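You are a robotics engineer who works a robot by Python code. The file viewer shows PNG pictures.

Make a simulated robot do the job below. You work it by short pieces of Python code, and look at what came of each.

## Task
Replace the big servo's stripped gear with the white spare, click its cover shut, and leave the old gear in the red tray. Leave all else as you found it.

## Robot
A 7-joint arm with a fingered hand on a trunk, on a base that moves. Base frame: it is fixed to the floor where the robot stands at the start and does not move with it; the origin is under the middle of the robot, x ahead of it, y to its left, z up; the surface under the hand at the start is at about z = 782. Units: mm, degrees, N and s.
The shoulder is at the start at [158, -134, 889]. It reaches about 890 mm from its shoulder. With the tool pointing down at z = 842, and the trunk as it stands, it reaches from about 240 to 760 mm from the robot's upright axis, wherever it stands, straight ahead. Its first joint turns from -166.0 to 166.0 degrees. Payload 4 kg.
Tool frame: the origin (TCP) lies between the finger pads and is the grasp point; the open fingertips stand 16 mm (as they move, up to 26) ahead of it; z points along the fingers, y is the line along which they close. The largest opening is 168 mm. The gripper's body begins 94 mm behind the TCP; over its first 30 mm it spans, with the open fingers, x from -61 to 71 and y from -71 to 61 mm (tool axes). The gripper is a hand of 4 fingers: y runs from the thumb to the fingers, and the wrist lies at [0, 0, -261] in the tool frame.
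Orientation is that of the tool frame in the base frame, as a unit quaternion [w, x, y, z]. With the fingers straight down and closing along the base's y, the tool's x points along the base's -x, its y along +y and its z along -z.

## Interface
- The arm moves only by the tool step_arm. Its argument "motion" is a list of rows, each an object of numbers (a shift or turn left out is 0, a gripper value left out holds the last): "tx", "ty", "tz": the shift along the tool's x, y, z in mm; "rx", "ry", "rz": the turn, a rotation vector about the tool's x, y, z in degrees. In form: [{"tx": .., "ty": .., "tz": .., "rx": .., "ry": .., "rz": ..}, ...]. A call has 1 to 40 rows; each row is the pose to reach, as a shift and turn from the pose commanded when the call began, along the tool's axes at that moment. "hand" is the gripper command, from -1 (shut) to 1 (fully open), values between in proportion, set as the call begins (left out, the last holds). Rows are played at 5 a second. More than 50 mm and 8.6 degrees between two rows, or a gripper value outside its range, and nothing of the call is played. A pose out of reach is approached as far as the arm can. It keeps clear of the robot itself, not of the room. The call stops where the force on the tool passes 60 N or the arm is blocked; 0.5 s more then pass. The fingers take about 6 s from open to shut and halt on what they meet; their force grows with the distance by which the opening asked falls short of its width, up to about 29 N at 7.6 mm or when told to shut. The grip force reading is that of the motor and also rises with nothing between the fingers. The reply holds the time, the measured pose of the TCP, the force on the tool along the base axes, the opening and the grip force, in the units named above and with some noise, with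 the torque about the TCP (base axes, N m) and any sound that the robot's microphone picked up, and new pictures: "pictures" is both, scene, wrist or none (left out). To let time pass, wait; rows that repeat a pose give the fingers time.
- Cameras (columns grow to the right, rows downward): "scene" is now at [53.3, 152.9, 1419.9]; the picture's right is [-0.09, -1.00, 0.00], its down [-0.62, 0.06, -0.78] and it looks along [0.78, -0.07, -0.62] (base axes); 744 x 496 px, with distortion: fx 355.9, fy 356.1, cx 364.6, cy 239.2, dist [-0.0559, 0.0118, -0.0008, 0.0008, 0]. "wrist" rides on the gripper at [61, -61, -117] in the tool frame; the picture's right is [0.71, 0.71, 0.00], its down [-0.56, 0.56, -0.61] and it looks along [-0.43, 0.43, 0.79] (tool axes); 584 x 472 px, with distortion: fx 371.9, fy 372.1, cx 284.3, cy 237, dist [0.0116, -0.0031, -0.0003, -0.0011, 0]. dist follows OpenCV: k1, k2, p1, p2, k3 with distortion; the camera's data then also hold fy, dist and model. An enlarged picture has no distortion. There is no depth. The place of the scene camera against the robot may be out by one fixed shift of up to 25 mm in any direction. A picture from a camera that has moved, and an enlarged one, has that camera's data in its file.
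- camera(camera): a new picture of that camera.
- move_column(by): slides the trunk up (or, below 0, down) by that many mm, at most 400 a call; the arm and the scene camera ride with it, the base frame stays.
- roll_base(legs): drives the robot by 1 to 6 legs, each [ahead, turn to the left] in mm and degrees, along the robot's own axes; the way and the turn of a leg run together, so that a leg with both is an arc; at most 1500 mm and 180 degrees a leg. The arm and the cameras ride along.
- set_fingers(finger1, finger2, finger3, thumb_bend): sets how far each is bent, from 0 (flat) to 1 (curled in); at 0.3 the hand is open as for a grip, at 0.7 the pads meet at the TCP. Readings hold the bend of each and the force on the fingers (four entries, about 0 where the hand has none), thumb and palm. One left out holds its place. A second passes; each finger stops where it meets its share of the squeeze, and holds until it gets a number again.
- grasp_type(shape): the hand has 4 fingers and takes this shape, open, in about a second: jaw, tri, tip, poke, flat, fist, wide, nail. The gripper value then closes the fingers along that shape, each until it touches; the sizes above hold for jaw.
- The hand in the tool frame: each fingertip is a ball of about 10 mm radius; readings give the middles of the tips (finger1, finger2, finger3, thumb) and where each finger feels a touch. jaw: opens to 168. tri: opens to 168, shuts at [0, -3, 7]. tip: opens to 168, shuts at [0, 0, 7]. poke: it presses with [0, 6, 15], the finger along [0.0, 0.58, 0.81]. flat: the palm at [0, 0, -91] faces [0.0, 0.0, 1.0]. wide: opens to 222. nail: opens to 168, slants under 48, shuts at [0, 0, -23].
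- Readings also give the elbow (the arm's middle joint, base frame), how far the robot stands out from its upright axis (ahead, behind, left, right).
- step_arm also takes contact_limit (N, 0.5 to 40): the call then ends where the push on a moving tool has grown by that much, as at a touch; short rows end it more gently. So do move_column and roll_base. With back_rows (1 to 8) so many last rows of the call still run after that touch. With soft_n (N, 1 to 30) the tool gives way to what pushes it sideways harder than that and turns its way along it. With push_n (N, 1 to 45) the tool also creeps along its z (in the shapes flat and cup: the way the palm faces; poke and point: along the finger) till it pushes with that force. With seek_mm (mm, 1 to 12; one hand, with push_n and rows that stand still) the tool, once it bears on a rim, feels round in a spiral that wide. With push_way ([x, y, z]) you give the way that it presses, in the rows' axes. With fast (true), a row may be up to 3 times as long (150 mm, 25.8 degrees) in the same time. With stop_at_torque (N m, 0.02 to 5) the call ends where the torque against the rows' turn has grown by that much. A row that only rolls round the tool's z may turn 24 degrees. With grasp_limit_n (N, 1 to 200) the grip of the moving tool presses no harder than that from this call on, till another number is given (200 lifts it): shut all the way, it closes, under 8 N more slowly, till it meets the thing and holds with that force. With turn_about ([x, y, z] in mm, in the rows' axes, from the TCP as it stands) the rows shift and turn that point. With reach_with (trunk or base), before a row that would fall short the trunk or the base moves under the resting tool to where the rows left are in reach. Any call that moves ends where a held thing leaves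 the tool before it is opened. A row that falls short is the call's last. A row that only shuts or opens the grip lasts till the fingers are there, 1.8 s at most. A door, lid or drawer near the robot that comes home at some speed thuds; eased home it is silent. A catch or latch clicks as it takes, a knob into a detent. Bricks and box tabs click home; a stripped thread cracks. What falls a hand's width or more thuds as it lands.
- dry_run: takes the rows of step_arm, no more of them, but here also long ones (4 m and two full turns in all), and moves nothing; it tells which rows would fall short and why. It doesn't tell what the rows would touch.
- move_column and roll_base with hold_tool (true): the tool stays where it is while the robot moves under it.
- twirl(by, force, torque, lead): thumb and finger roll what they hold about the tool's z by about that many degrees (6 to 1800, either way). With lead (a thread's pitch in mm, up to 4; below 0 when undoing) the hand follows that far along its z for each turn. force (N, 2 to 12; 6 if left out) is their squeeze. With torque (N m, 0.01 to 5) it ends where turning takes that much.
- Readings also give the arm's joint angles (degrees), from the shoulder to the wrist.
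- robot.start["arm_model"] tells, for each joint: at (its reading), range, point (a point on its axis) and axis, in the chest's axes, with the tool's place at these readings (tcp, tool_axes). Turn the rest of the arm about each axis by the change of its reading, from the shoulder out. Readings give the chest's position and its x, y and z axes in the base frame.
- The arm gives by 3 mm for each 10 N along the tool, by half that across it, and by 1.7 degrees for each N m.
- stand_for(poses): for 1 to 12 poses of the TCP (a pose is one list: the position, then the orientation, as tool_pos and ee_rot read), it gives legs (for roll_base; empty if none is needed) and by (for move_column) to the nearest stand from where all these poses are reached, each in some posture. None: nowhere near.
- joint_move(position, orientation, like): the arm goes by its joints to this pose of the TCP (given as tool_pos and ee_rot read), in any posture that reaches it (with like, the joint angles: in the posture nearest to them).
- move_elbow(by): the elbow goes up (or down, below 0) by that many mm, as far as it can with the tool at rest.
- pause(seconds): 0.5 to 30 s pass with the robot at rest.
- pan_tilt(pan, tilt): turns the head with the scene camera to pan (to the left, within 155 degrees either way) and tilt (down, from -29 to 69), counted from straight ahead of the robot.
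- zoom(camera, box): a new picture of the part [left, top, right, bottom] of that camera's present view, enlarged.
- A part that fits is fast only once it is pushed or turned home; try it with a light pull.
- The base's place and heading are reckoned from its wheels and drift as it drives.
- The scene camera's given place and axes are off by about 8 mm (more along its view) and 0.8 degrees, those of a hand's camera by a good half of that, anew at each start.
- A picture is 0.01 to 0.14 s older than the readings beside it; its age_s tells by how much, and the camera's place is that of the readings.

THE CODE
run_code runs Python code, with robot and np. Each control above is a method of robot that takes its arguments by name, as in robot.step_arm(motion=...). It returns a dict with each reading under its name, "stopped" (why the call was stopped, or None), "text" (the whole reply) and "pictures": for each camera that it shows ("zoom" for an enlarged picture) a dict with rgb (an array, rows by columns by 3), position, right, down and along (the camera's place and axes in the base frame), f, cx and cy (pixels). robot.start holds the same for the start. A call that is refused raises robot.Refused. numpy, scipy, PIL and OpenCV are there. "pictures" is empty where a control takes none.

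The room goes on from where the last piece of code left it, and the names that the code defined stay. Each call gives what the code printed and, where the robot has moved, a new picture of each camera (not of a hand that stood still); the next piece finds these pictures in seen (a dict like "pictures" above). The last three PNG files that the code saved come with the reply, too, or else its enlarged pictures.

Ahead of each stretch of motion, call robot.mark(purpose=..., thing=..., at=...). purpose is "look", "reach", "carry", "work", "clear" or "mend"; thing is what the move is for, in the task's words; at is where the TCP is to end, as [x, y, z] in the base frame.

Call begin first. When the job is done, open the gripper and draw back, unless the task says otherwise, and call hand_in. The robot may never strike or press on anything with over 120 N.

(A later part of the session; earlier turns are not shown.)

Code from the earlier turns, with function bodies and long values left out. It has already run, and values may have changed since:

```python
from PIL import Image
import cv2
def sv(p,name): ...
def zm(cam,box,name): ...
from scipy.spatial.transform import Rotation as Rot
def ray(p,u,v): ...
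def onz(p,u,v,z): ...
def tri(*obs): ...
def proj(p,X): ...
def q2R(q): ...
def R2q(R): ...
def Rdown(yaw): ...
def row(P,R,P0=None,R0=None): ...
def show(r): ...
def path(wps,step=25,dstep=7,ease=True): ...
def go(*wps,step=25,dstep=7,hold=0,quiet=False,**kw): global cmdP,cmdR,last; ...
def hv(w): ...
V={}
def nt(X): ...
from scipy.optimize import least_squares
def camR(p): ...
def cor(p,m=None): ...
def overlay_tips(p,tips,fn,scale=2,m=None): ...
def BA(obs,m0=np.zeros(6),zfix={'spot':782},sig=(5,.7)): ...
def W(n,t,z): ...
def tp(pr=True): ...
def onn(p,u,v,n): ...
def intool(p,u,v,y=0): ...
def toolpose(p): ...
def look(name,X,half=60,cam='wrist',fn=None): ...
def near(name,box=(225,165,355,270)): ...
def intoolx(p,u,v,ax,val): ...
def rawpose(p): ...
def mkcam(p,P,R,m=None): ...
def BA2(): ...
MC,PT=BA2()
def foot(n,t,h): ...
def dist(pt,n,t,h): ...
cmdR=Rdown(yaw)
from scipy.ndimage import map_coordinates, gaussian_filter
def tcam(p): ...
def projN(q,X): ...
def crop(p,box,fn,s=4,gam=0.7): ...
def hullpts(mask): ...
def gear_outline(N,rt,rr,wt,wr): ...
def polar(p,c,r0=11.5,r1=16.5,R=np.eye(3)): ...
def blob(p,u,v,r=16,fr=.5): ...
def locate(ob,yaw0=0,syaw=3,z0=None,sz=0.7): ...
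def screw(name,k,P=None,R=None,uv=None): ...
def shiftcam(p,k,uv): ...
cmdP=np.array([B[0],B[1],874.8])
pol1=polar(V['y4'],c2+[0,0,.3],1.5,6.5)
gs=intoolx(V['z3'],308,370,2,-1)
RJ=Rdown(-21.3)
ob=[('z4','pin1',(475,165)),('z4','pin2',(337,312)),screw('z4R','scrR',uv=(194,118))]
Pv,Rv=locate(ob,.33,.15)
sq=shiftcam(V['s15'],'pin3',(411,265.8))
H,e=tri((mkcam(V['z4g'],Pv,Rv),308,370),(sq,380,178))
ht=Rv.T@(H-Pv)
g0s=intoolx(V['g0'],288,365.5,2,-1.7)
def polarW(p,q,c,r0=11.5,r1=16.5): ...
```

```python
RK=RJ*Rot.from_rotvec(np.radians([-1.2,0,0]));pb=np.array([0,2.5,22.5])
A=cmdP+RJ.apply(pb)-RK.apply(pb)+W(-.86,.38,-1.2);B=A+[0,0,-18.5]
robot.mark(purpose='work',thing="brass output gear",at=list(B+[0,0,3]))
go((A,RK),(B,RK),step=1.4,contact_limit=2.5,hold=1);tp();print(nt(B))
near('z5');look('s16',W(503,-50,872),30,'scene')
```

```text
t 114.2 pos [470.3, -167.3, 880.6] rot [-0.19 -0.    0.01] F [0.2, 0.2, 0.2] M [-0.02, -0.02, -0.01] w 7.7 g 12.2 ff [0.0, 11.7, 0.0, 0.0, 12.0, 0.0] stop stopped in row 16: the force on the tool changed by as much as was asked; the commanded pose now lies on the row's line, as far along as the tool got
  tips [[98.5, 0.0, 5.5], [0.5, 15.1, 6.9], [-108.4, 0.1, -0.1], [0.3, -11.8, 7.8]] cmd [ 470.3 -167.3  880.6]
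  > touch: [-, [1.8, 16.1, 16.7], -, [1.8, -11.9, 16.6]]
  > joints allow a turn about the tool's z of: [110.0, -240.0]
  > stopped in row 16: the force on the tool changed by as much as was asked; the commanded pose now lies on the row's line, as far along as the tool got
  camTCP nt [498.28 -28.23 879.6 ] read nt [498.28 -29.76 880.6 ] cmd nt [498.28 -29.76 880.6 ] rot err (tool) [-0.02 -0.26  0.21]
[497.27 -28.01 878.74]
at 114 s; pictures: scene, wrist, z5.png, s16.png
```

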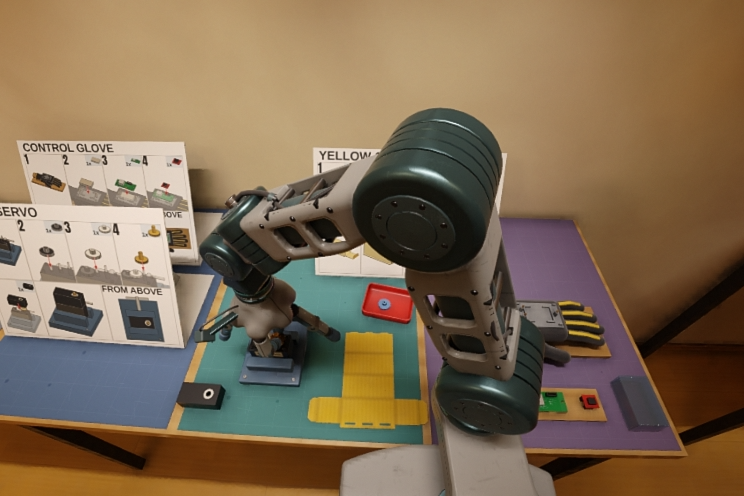

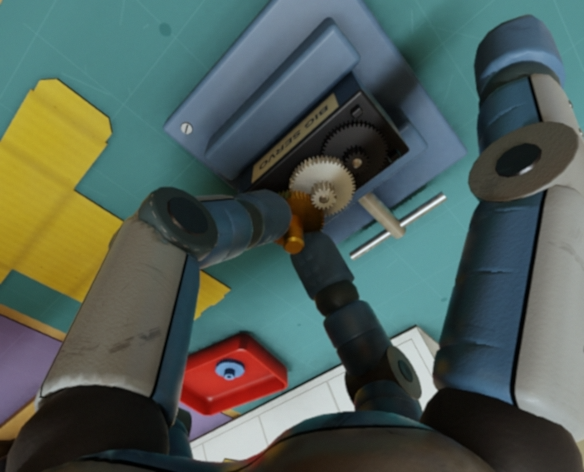

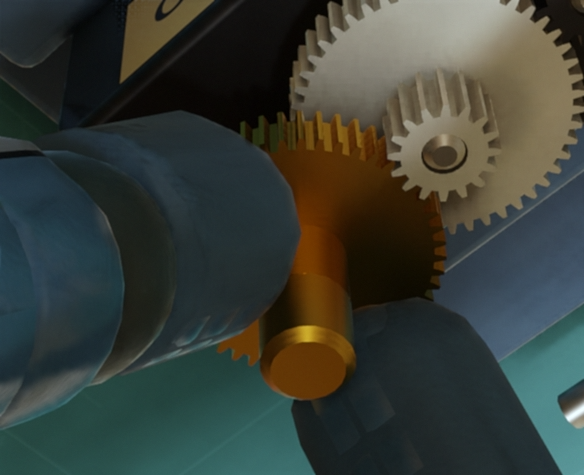

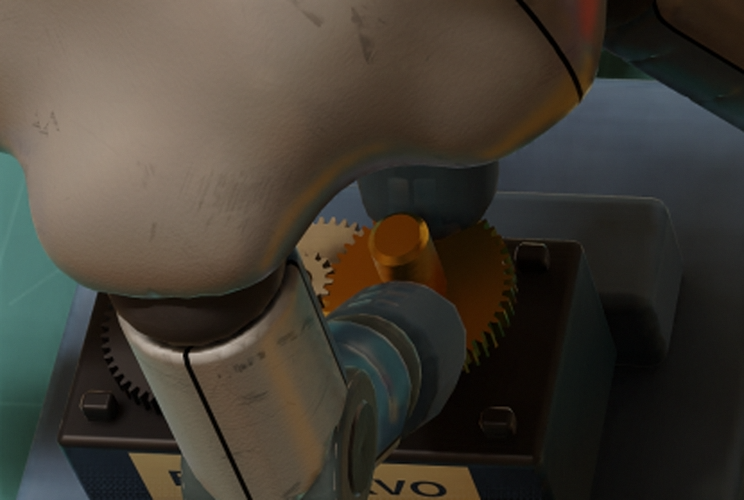

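```python
print('shaft top from scene',nt(onn(shiftcam(V['s16'],'pin3',(411,265.8)),398,235,494.97)))
cmdP=np.array([B[0],B[1],880.6])
robot.mark(purpose='clear',thing="brass output gear",at=list(W(490,-60,930)))
go((cmdP+[0,0,1],RK),hand=hv(30),hold=2);tp()
near('z6')
RC=Rdown(-23.2)
go((cmdP+[0,0,28],RC),(W(486,-60,930),RC),step=16,hand=hv(96));tp()
robot.mark(purpose='reach',thing="big servo's cover",at=list(W(407,-169.7,804)))
r=robot.grasp_type(shape='jaw');last=r
look('z7',W(500.5,-47.3,855),90);look('s17',W(503,-50,872),30,'scene')
```

```text
shaft top from scene [494.97 -29.31 880.74]
t 115.5 pos [469.8, -167.7, 882.1] rot [-0.19 -0.    0.01] F [0.8, -0.2, -0.6] M [-0.04, 0.03, 0.01] w 31.9 g 0.0 ff [0.0, 0.0, 0.0, 0.1, 0.0, 0.0] stop None
  tips [[124.6, -0.3, -12.9], [-0.5, 25.4, 7.1], [-123.9, -0.1, -12.7], [-0.2, -25.4, 5.5]] cmd [ 468.68 -168.52  881.6 ]
  > mean force: [-0.3, -0.1, -0.13]
  > joints allow a turn about the tool's z of: [110.0, -240.0]
  camTCP nt [496.53 -27.87 880.84] read nt [497.98 -29.2  882.1 ] cmd nt [497.27 -28.01 881.6 ] rot err (tool) [ 0.05 -0.18  0.13]
t 117.1 pos [472.5, -134.3, 929.6] rot [-0.45 -0.16 -0.06] F [0.5, -0.6, -0.4] M [-0.03, 0.01, 0.04] w 95.5 g 0.1 ff [0.1, 0.0, 0.0, 0.0, 0.1, 0.0] stop None
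  tips [[124.6, -0.3, -12.9], [0.0, 56.9, 6.3], [-123.9, -0.1, -12.7], [0.0, -56.8, 7.0]] cmd [ 470.81 -134.67  930.  ]
  > joints allow a turn about the tool's z of: [100.0, -240.0]
  camTCP nt [487.55 -59.45 928.53] read nt [487.41 -61.   929.6 ] cmd nt [486. -60. 930.] rot err (tool) [-0.22 -0.27  0.16]
at 118 s; pictures: scene, wrist, z6.png, z7.png, s17.png
```

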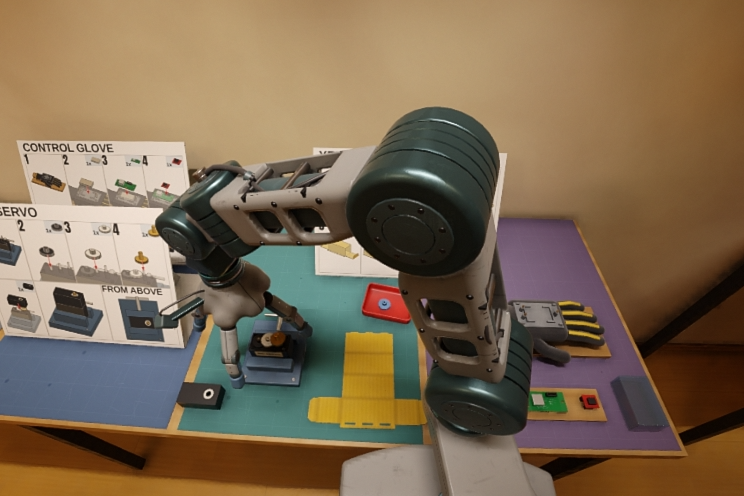

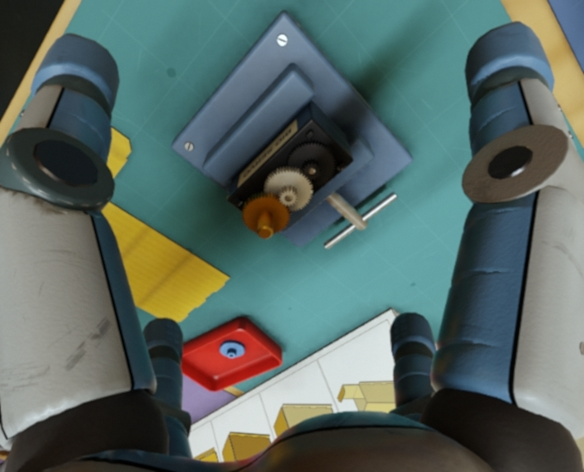

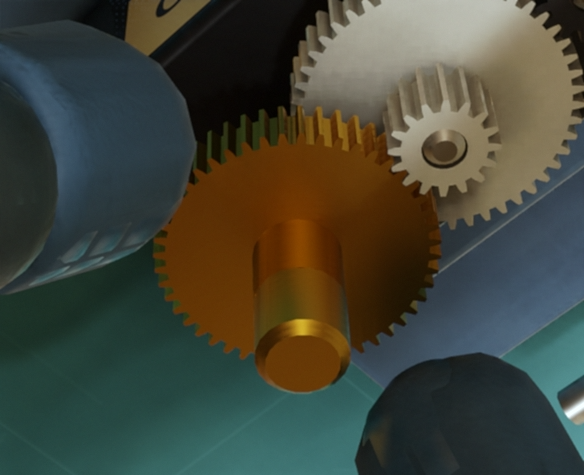

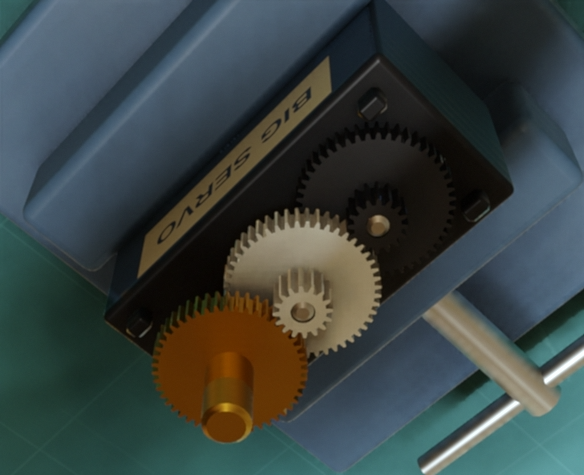

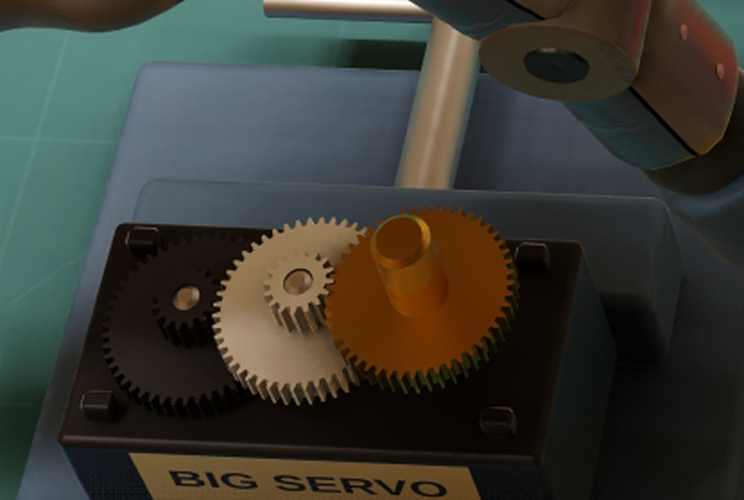

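```python
CR=W(406.3,-169.5,804.3)
go((W(428,-140,920),RC),(CR+[0,0,75],RC),(CR+[0,0,38],RC),step=15,hand=hv(96),hold=1);tp();print(last['joint angles'])
near('c0',(170,70,420,272))
```

```text
t 121.4 pos [442.2, -2.6, 841.7] rot [-0.45 -0.16  0.04] F [-0.7, 0.1, 0.0] M [0.0, 0.01, -0.01] w 95.7 g 0.0 ff [0.0, 0.0, 0.0, 0.0, 0.0, 0.0] stop None
  tips [[57.3, 1.4, 6.8], [0.2, 56.4, 6.9], [-57.9, -1.0, 6.5], [0.7, -59.0, 7.8]] cmd [440.23  -2.73 842.3 ]
  > joints allow a turn about the tool's z of: [90.0, -250.0]
  camTCP nt [ 408.31 -169.9   841.47] read nt [ 408.06 -170.39  841.7 ] cmd nt [ 406.3 -169.5  842.3] rot err (tool) [-0.2  -0.24  0.05]
[-24.6, -59.7, 33.5, 98.6, 0.5, 48.2, 83.0]
at 121 s; pictures: scene, wrist, c0.png
```

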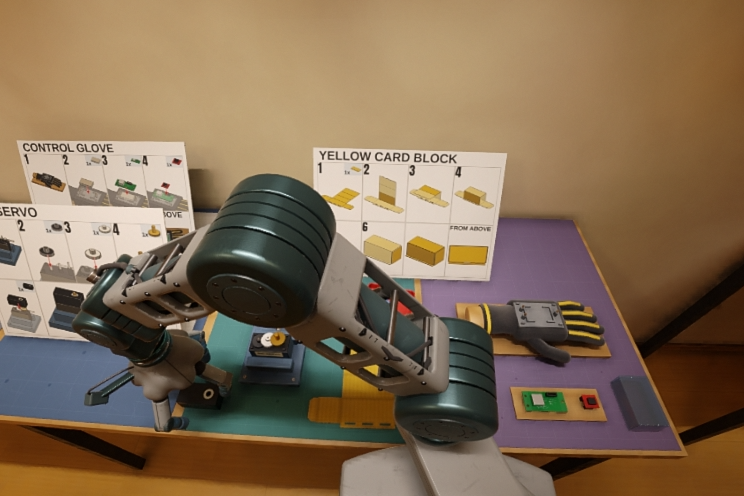

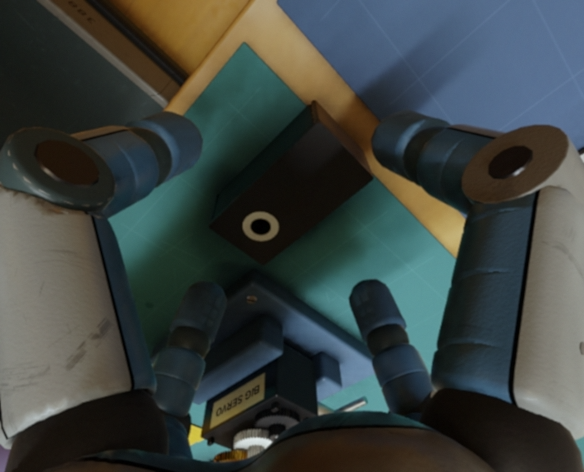

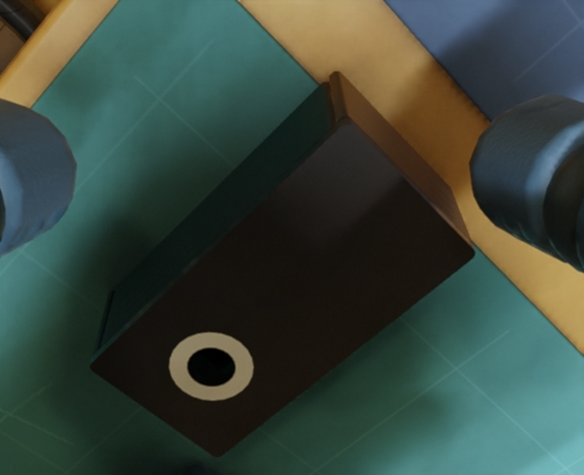

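```python
def ringc(p,u,v,r=70):
    g=gaussian_filter(p['rgb'][...,2].astype(float),.8);u0=int(max(0,u-r));v0=int(max(0,v-r));s=g[v0:int(v+r),u0:int(u+r)]
    th=(np.percentile(s,95)+np.percentile(s,30))/2;H=hullpts(s>th);e=cv2.fitEllipse(H.astype(np.float32));return np.array(e[0])+[u0,v0],H+[u0,v0]
def ringfit(p,u,v,z,r=70):
    c,H=ringc(p,u,v,r);X=np.array([intoolx(p,*uv,2,z) for uv in H])[:,:2]
    s=least_squares(lambda c:np.linalg.norm(X-c[:2],axis=1)-c[2],[*X.mean(0),7],loss='soft_l1',f_scale=.1);return s.x
a=ringfit(V['w4'],257,327.5,-8,42);b=ringfit(V['w7'],255,312,-8,42);c=ringfit(V['c0'],211,366,29.5,55);print(a,b,c)
for nm,pts,z in [('w4',[(167,325),(262,389),(458,249)],-8),('w7',[(165,312),(261,372),(457,235)],-8),('c0',[(90,366),(218,458),(476,255)],29.5)]:
    X=[intoolx(V[nm],*uv,2,z) for uv in pts];e=X[2]-X[1];print(nm,X,np.degrees(np.arctan2(e[1],e[0])))
d=np.r_[c[:2]-b[:2],37.5]
assert np.linalg.norm(d[:2])<4
CR=cmdP+cmdR.apply(d)
go((CR+[0,0,20],RC),(CR,RC),step=9,hold=1);tp()
near('c1',(170,120,420,330))
go((CR,RC),hand=-1,grasp_limit_n=200,hold=2);tp()
near('c2',(170,120,420,330));sv(V['cov_heldz'],'a.png')
```

```text
[-18.84   0.61   8.76] [-19.1    0.93   8.9 ] [-18.94  -0.41   8.83]
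w4 [array([-35.54, -18.02,  -8.  ]), array([-37.02,  19.41,  -8.  ]), array([37.1 , 18.79, -8.  ])] -0.4787921607014658
w7 [array([-36.83, -17.25,  -8.  ]), array([-36.84,  19.46,  -8.  ]), array([36.67, 19.6 , -8.  ])] 0.11162913897675449
c0 [array([-36.58, -18.78,  29.5 ]), array([-36.75,  17.9 ,  29.5 ]), array([36.35, 18.35, 29.5 ])] 0.3547648234693833
t 123.0 pos [439.9, -0.8, 804.5] rot [-0.45 -0.16  0.04] F [-0.5, 0.0, -0.6] M [0.0, 0.02, -0.02] w 95.7 g 0.1 ff [0.0, 0.0, 0.0, 0.1, 0.1, 0.1] stop None
  tips [[57.3, 1.4, 6.8], [0.2, 56.4, 6.9], [-57.9, -1.0, 6.5], [0.7, -59.0, 7.8]] cmd [439.07  -2.05 804.8 ]
  > joints allow a turn about the tool's z of: [90.0, -250.0]
  camTCP nt [ 405.44 -170.3   803.43] read nt [ 405.24 -171.15  804.5 ] cmd nt [ 404.96 -169.67  804.8 ] rot err (tool) [-0.34 -0.25  0.02]
t 126.2 pos [440.2, -0.7, 804.3] rot [-0.45 -0.16  0.04] F [-0.1, 0.1, -0.2] M [-0.01, 0.01, 0.03] w 48.1 g 28.6 ff [25.5, 25.3, 25.3, 0.0, 25.4, 0.0] stop None
  tips [[43.1, 0.0, 5.9], [0.3, 26.7, 5.7], [-44.9, -0.5, 6.0], [0.1, -25.6, 5.1]] cmd [439.07  -2.05 804.8 ]
  > mean force: [-0.01, -0.14, 0.1]
  > touch: [[37.0, 0.4, 5.6], [0.0, 18.7, 6.2], [-39.0, -0.2, 6.3], [-0.2, -18.6, 5.1]]
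  > joints allow a turn about the tool's z of: [90.0, -250.0]
  camTCP nt [ 405.62 -170.6   803.23] read nt [ 405.48 -171.36  804.3 ] cmd nt [ 404.96 -169.67  804.8 ] rot err (tool) [-0.34 -0.25  0.03]
at 126 s; pictures: scene, wrist, c1.png, c2.png, a.png
```

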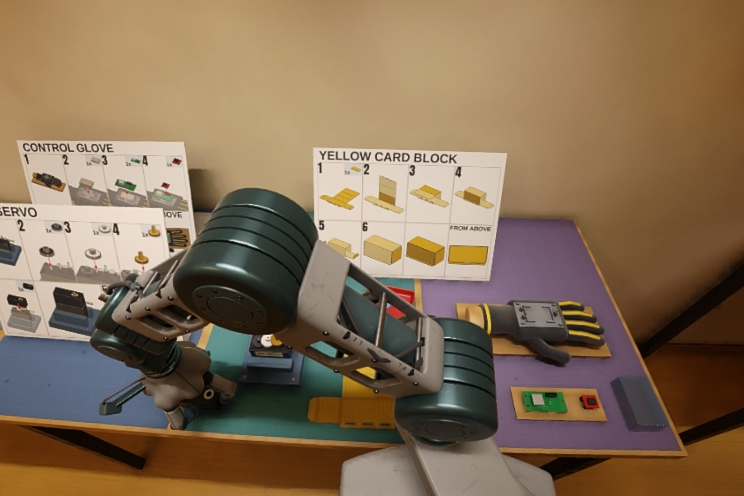

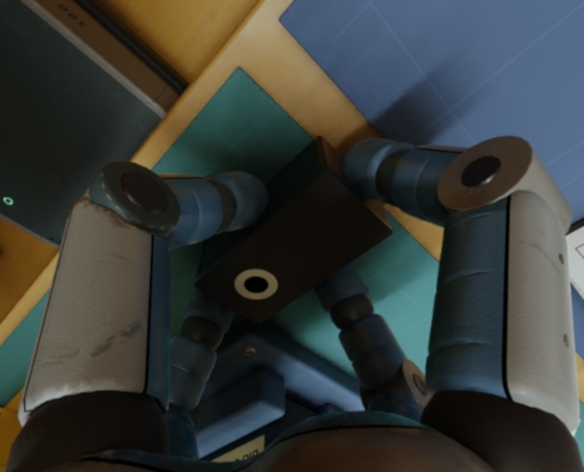

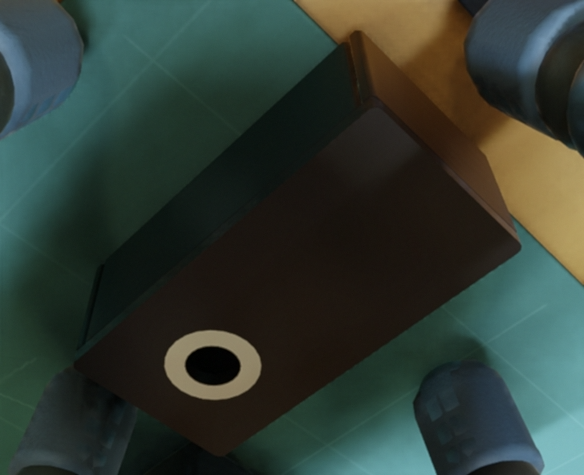

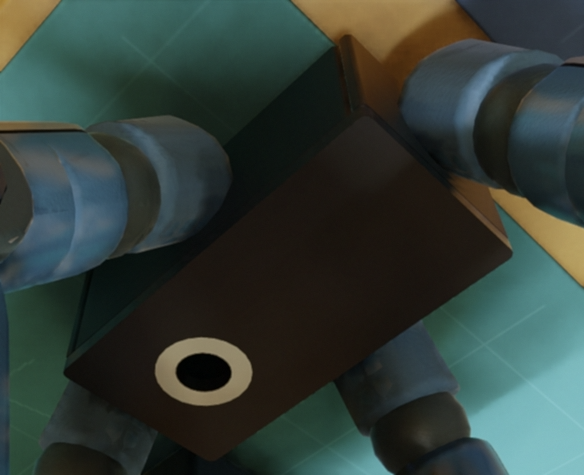

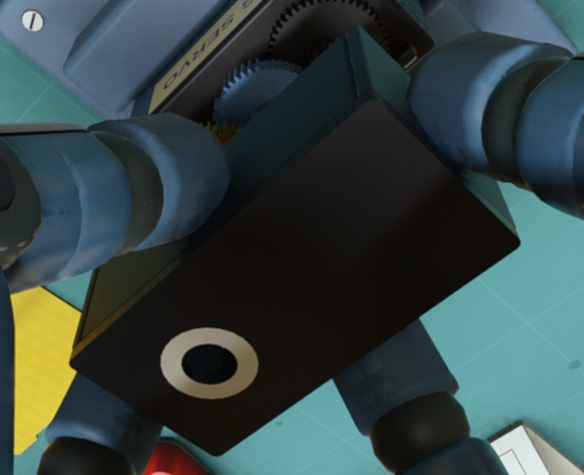

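```python
RC2=Rot.from_rotvec(np.radians([0.35,0.1,0]))*Rdown(-23.3)
robot.mark(purpose='carry',thing="big servo's cover",at=list(W(499.3,-48.5,869)))
go((CR+[0,0,60],RC),(W(420,-150,915),RC2),(W(490,-58,926),RC2),(W(499.3,-48.5,920),RC2),(W(499.3,-48.5,910),RC2),step=18,hold=2);tp()
near('c3',(170,120,420,330));V['c3f']=robot.camera(camera='wrist')['pictures']['wrist']
look('s18',W(503,-55,875),42,'scene')
```

```text
t 130.1 pos [479.4, -150.3, 910.4] rot [-0.48  0.09  0.05] F [0.0, -0.7, -0.6] M [0.03, 0.01, -0.01] w 48.1 g 29.6 ff [25.9, 25.2, 25.5, 0.1, 24.9, 0.0] stop None
  tips [[43.1, 0.0, 5.9], [-0.9, 25.1, 5.3], [-44.9, -0.5, 6.0], [0.1, -25.6, 5.1]] cmd [ 478.56 -150.45  910.  ]
  > mean force: [0.04, 0.09, -0.67]
  > touch: [[37.5, 0.0, 6.4], [-0.2, 18.9, 6.3], [-38.6, 0.2, 5.8], [0.9, -19.3, 4.9]]
  > joints allow a turn about the tool's z of: [110.0, -240.0]
  camTCP nt [500.77 -49.16 909.94] read nt [500.02 -48.96 910.4 ] cmd nt [499.3 -48.5 910. ] rot err (tool) [-0.06 -0.49 -0.18]
at 130 s; pictures: scene, wrist, c3.png, s18.png
```

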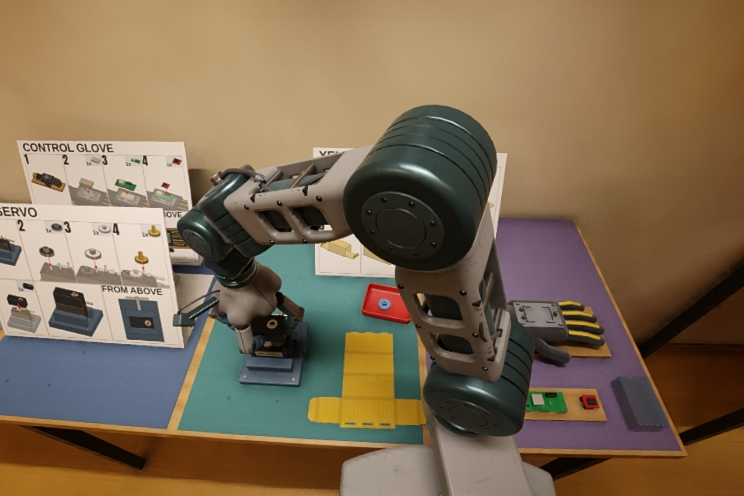

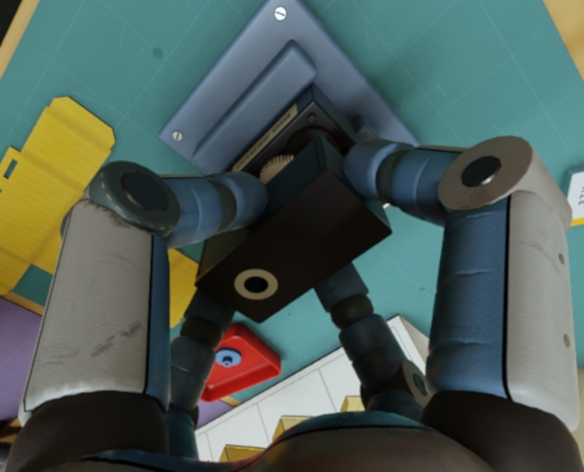

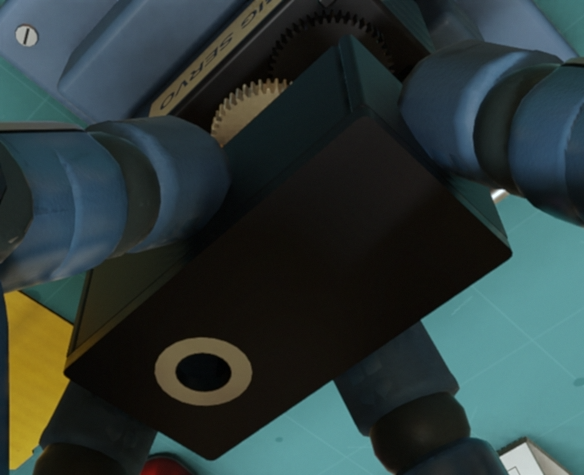

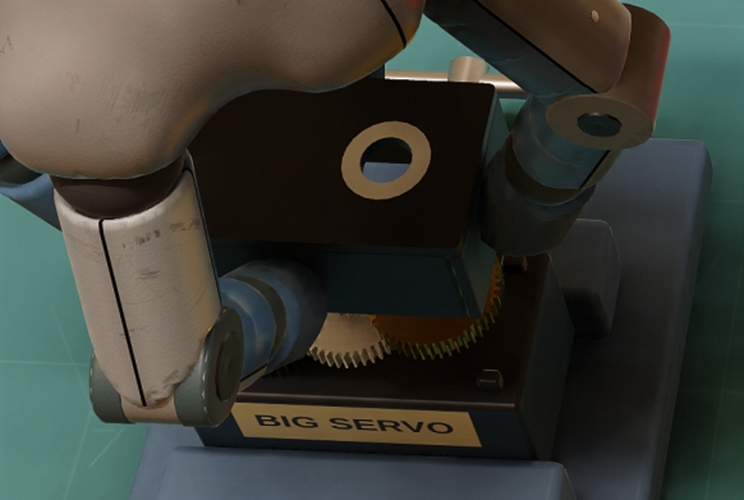

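```python
ob=[screw('c3L','scrL',uv=(280,13.5)),screw('c3R','scrR',uv=(177.5,135.5))]
Pv,Rv=locate(ob,.33,.1,z0=909,sz=.6)
s18=dict(V['s18']);s18['position']=sq['position']
PT['post']=onz(sq,498,421.5,846);print(proj(s18,PT['post']))
s18=shiftcam(V['s18'],'post',(490,379.5))
cw,_=ringc(V['c3'],203,372,60);cs,_=ringc(V['s18'],386,160,52);print(cw,cs)
H,e=tri((mkcam(V['c3'],Pv,Rv),*cw),(s18,*cs));print('ring',nt(H),e,'in tool',Rv.T@(H-Pv),'want',nt(PT['shaft']),nt(PT['ring']))
print(ringfit(V['c3'],203,372,-8,60),ringfit(V['cov_heldz'],209,363,-8,60))
q=mkcam(V['c3'],Pv,Rv)
for k,a,b in [('FRtop',(63,373),(461,248)),('BRtop',(211,463),(496,83))]: print(k,nt(tri((q,*a),(s18,*b))[0]))
X=[nt(onz(q,*uv,H[2])) for uv in [(63,373),(211,463),(514,255),(366,108)]];print(X)
print('FL bottom',nt(onz(q,347,33,H[2]-32.5)),'w4',intoolx(V['cov_heldz'],357,25,2,24.5),intoolx(V['cov_heldz'],375,98,2,-8),intoolx(V['c3'],347,33,2,24.5),intoolx(V['c3'],366,108,2,-8))
print('scene edges',[nt(onz(s18,*uv,H[2])) for uv in [(225,241),(455,248),(385,79),(490,83)]],[nt(onz(s18,*uv,843)) for uv in [(245,392),(515,406)]])
print('tilt of tool z (n,t)',np.degrees(nt(Rv[:,2])[:2]),'at pickup',np.degrees(nt(rawpose(V['c2'])[1][:,2])[:2]))
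crop(V['s18'],(180,60,580,440),'a.png',2,.5);crop(V['c3'],(40,0,540,475),'b.png',2,.45)
```

```text
scrL [293.4   83.15] dia px 68.6505365954062
scrR [293.8  242.03] dia px 51.80108435669427
TCP in servo frame [494.09 -50.19 909.13] dyaw 0.33 hand yaw -22.8 sd [0.27 0.3  0.51 0.09] res [ 0.2 -0.1 -0.2  0.2 -0.  -0.   0.   0.2] raw [500.77 -49.16 909.94]
[489.29 379.41]
[202.93 371.01] [385.46 159.91]
ring [495.55 -29.5  917.57] [0.18, 0.18] in tool [-20.73   1.36  -8.37] want [494.97 -29.2  880.13] [494.67 -29.41 876.09]
[-21.17   1.6    8.8 ] [-18.88   0.79   8.77]
FRtop [477.42 -10.28 916.59]
BRtop [515.05 -10.17 916.16]
[array([477.41, -11.02, 917.57]), array([513.69, -11.56, 917.57]), array([513.95, -85.23, 917.57]), array([476.75, -85.72, 917.57])]
FL bottom [477.6  -84.33 885.07] w4 [ 36.4  -15.93  24.5 ] [ 37.39 -17.27  -8.  ] [ 34.18 -16.11  24.5 ] [ 35.42 -17.01  -8.  ]
scene edges [array([476.43, -58.49, 917.57]), array([476.45, -11.2 , 917.57]), array([514.66, -33.6 , 917.57]), array([514.45, -11.12, 917.57])] [array([477.66, -71.82, 843.  ]), array([476.42, -11.11, 843.  ])]
tilt of tool z (n,t) [-0.17  0.21] at pickup [0.34 0.25]
at 130 s; pictures: a.png, b.png
```

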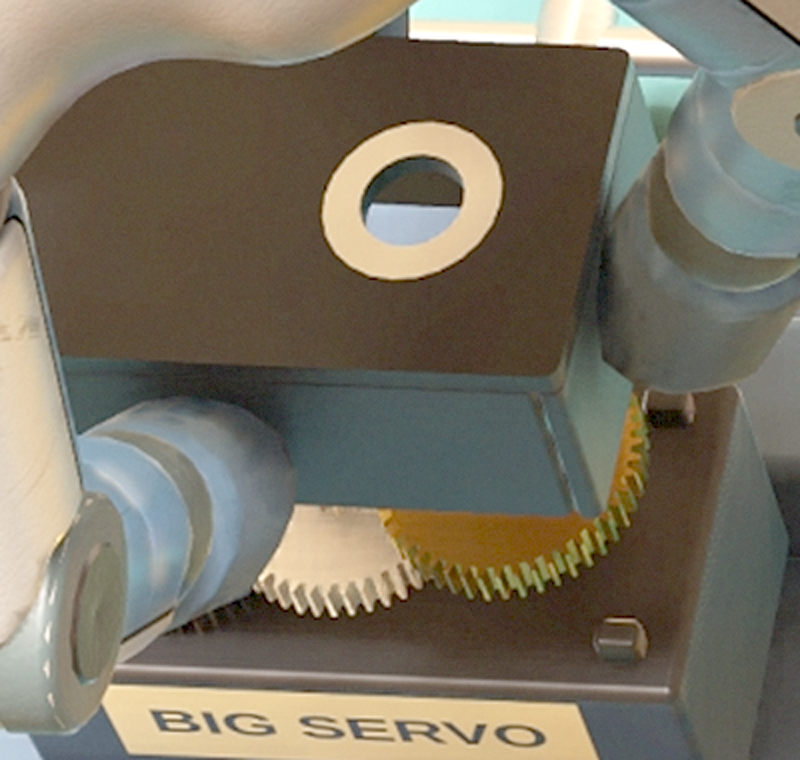

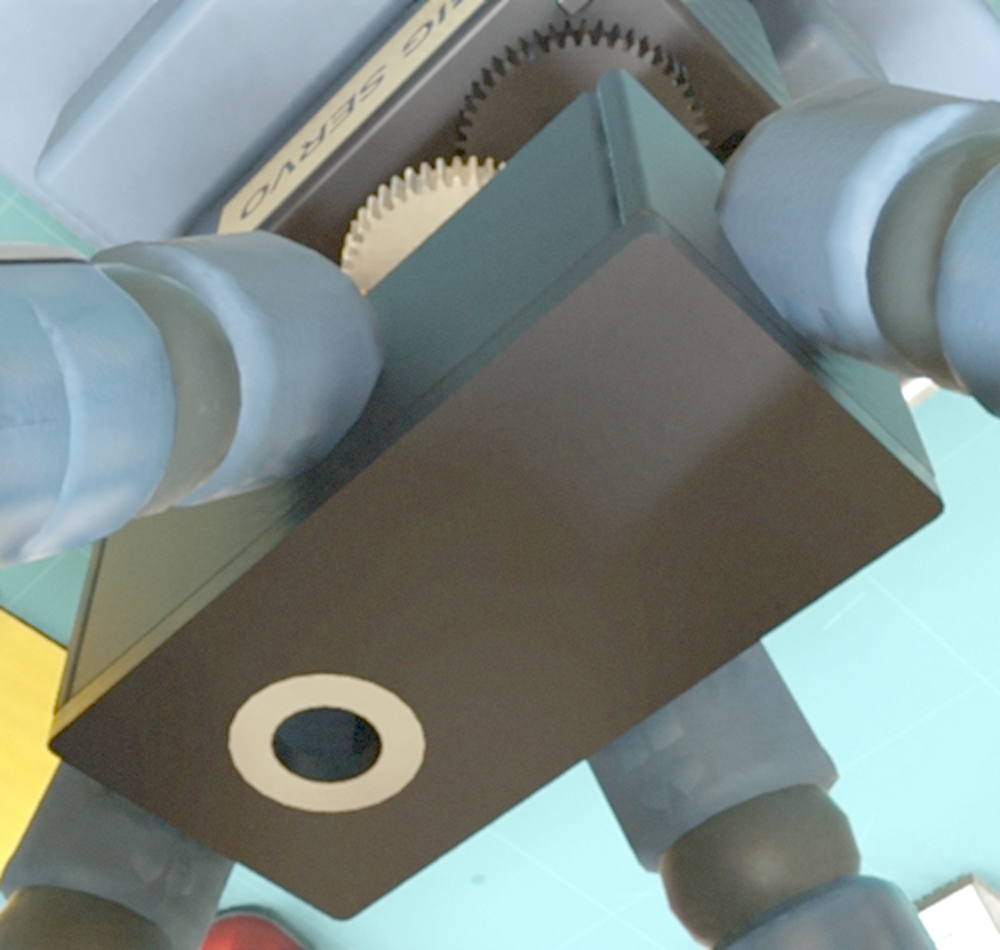

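```python
A=cmdP+W(-.65,.2,-2);B=A+[0,0,-42]
go((A,RC2),(B,RC2),step=2,contact_limit=4,hold=1);tp();print(nt(B))
near('c4',(170,90,420,330));look('s19',W(503,-55,875),42,'scene')
```

```text
t 135.7 pos [479.5, -149.8, 867.8] rot [-0.57  0.03  0.14] F [1.0, -1.2, -1.8] M [-0.1, -0.09, 0.02] w 47.0 g 29.0 ff [25.9, 26.8, 27.5, 0.0, 23.5, 0.0] stop stopped in row 25: the force on the tool changed by as much as was asked; the commanded pose now lies on the row's line, as far along as the tool got
  tips [[43.1, 0.0, 5.9], [-0.9, 25.1, 5.3], [-44.9, -0.5, 6.0], [0.5, -25.1, 6.5]] cmd [ 479.5 -149.8  867.8]
  > touch: [[37.7, 0.2, 5.8], [0.0, 18.2, 5.9], [-38.9, 0.1, 5.9], [-0.2, -19.4, 6.1]]
  > joints allow a turn about the tool's z of: [110.0, -240.0]
  > heard: snap
  > stopped in row 25: the force on the tool changed by as much as was asked; the commanded pose now lies on the row's line, as far along as the tool got
  camTCP nt [499.51 -49.68 866.19] read nt [499.91 -49.46 867.8 ] cmd nt [499.91 -49.46 867.8 ] rot err (tool) [-0.18 -0.6  -0.11]
[498.65 -48.3  866.  ]
at 136 s; pictures: scene, wrist, c4.png, s19.png
```

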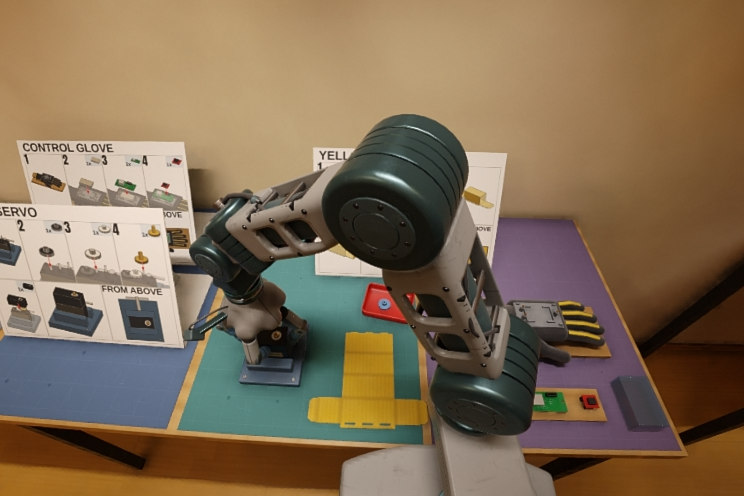

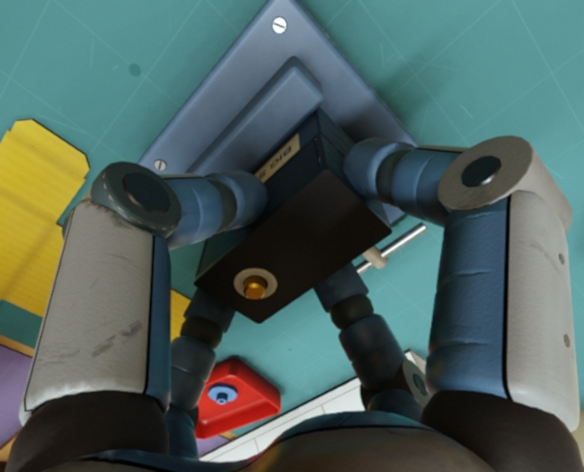

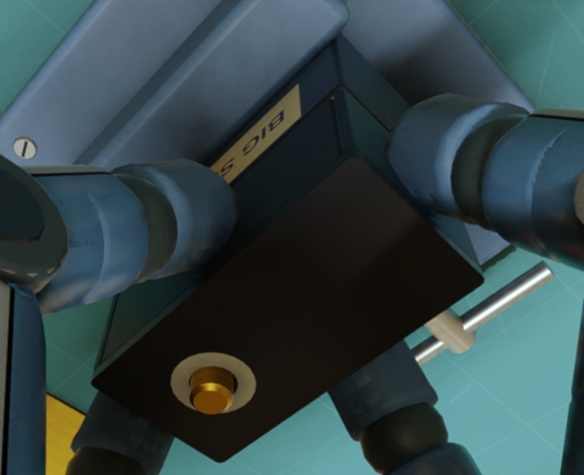

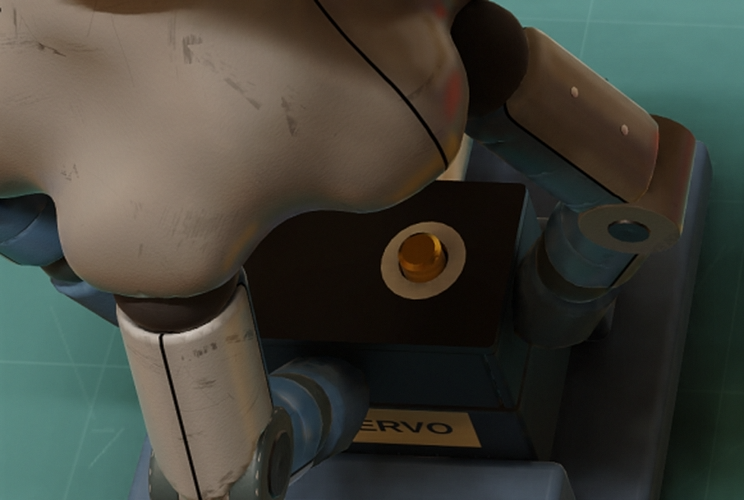

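```python
cmdP=np.array([B[0],B[1],867.5]);S=cmdP.copy()
robot.mark(purpose='work',thing="big servo's cover",at=list(S))
go((S+[0,0,-3.5],RC2),step=1.8,hold=2);tp()
go((S+[0,0,0.8],RC2),step=1.5,hold=3);tp()
near('c5',(170,90,420,330))
```

```text
t 137.1 pos [479.5, -149.8, 867.6] rot [-0.51 -0.07  0.14] F [0.6, -1.3, 7.4] M [-0.1, -0.07, -0.02] w 47.7 g 29.4 ff [26.4, 27.8, 28.8, 0.0, 24.6, 0.0] stop None
  tips [[43.1, 0.0, 5.9], [-0.9, 25.1, 5.3], [-44.9, -0.5, 6.0], [0.5, -25.1, 6.5]] cmd [ 477.88 -150.38  864.  ]
  > mean force: [-0.12, -1.6, 6.77]
  > touch: [[37.1, 0.2, 6.4], [-0.7, 19.4, 6.1], [-38.3, 0.3, 4.9], [0.1, -19.1, 5.7]]
  > joints allow a turn about the tool's z of: [110.0, -240.0]
  camTCP nt [499.51 -49.73 865.92] read nt [499.91 -49.46 867.6 ] cmd nt [498.65 -48.3  864.  ] rot err (tool) [-0.2  -0.51 -0.12]
t 139.0 pos [479.5, -149.8, 867.8] rot [-0.57  0.03  0.14] F [2.5, -1.1, -2.4] M [-0.07, -0.11, 0.05] w 47.7 g 29.1 ff [26.2, 27.4, 28.1, 0.0, 22.6, 0.0] stop None
  tips [[43.1, 0.0, 5.9], [-0.9, 25.1, 5.3], [-44.9, -0.5, 6.0], [0.5, -25.1, 6.5]] cmd [ 477.88 -150.38  868.3 ]
  > mean force: [2.13, -1.42, -2.0]
  > touch: [[37.1, -0.3, 6.0], [-0.5, 19.0, 6.3], [-39.4, -0.4, 6.5], [0.2, -19.6, 5.4]]
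  > joints allow a turn about the tool's z of: [110.0, -240.0]
  camTCP nt [499.51 -49.75 866.15] read nt [499.91 -49.46 867.8 ] cmd nt [498.65 -48.3  868.3 ] rot err (tool) [-0.19 -0.56 -0.1 ]
at 139 s; pictures: scene, wrist, c5.png
```

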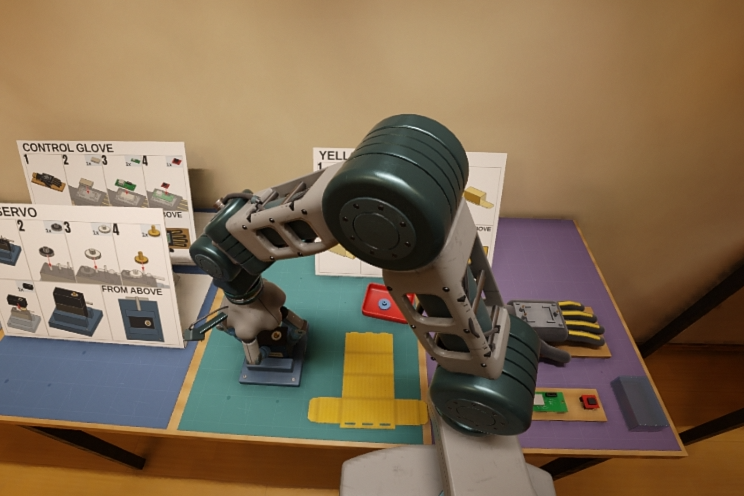

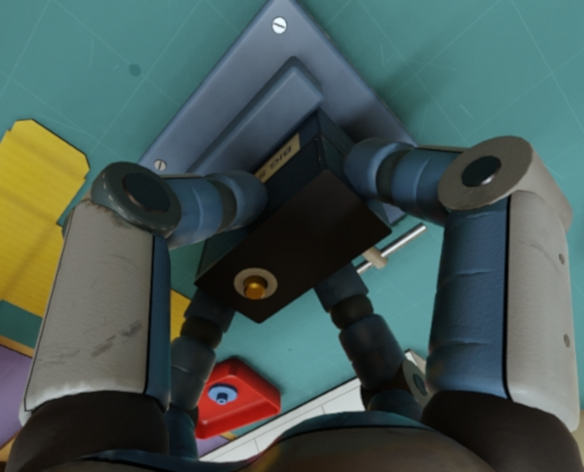

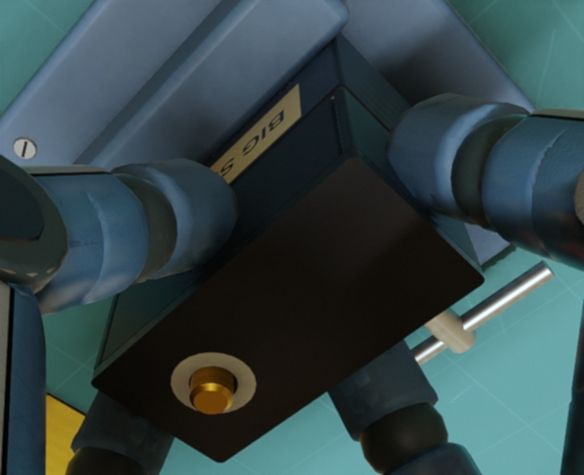

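```python
E=W(480,10,1000)
robot.mark(purpose='clear',thing="big servo's cover",at=list(E))
go((S+[0,0,-.5],RC2),hand=hv(105),hold=1)
go((S+[0,0,55],RC2),(E,RC2),step=20,hand=1);tp()
look('e0',W(500.5,-47.3,850),70);look('e1',W(503,-55,850),40,'scene');zm('scene',[290,130,660,440],'a.png')
```

```text
t 139.9 pos [478.1, -149.6, 866.8] rot [-0.44  0.25  0.05] F [0.2, -0.9, -0.5] M [0.0, 0.03, -0.02] w 103.2 g 0.1 ff [0.1, 0.0, 0.1, 0.1, 0.0, 0.1] stop None
  tips [[66.6, 0.0, 7.3], [0.0, 58.0, 6.5], [-68.8, 0.0, 6.2], [-0.1, -58.3, 6.3]] cmd [ 477.88 -150.38  867.  ]
  > joints allow a turn about the tool's z of: [110.0, -240.0]
t 142.2 pos [440.6, -195.9, 1001.4] rot [-0.38  0.15  0.05] F [-0.7, -0.8, -0.4] M [-0.01, -0.01, -0.01] w 167.8 g 0.1 ff [0.0, 0.0, 0.1, 0.0, 0.1, 0.1] stop None
  tips [[93.5, -0.7, 7.2], [0.6, 93.3, 5.5], [-93.6, 0.0, 6.4], [-0.2, -93.3, 7.0]] cmd [ 437.94 -196.76 1000.  ]
  > joints allow a turn about the tool's z of: [110.0, -240.0]
  camTCP nt [ 482.07    9.04 1000.24] read nt [ 482.12    8.17 1001.4 ] cmd nt [ 480.   10. 1000.] rot err (tool) [-0.07 -0.39 -0.07]
at 142 s; pictures: scene, wrist, e0.png, e1.png, a.png
```

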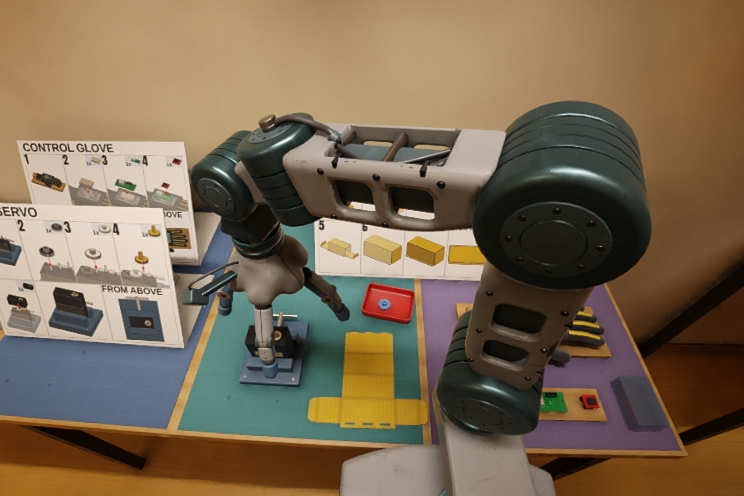

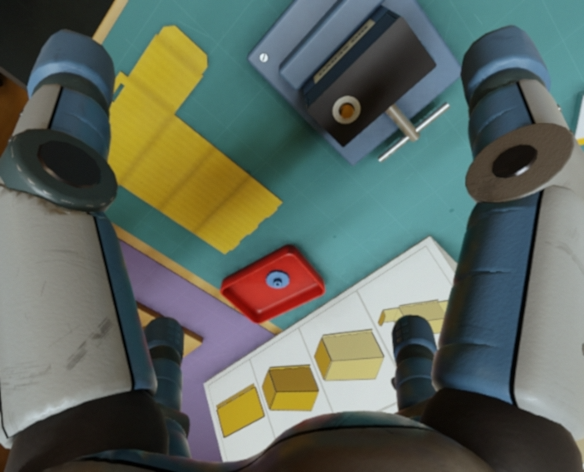

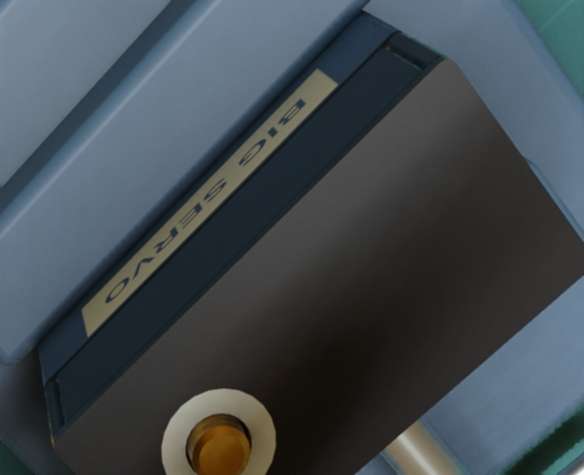

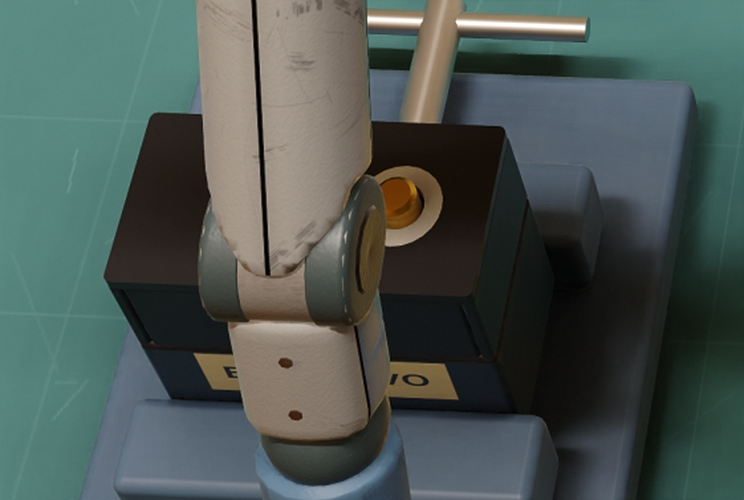

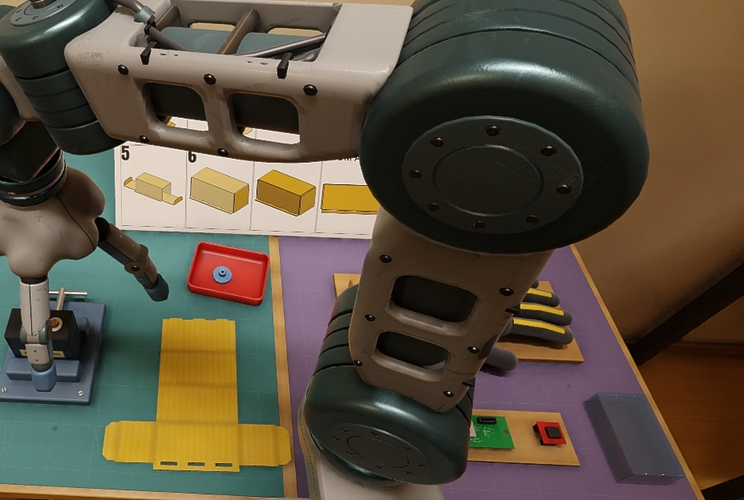

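Request:
hand_in()

```text
Handed in.
```

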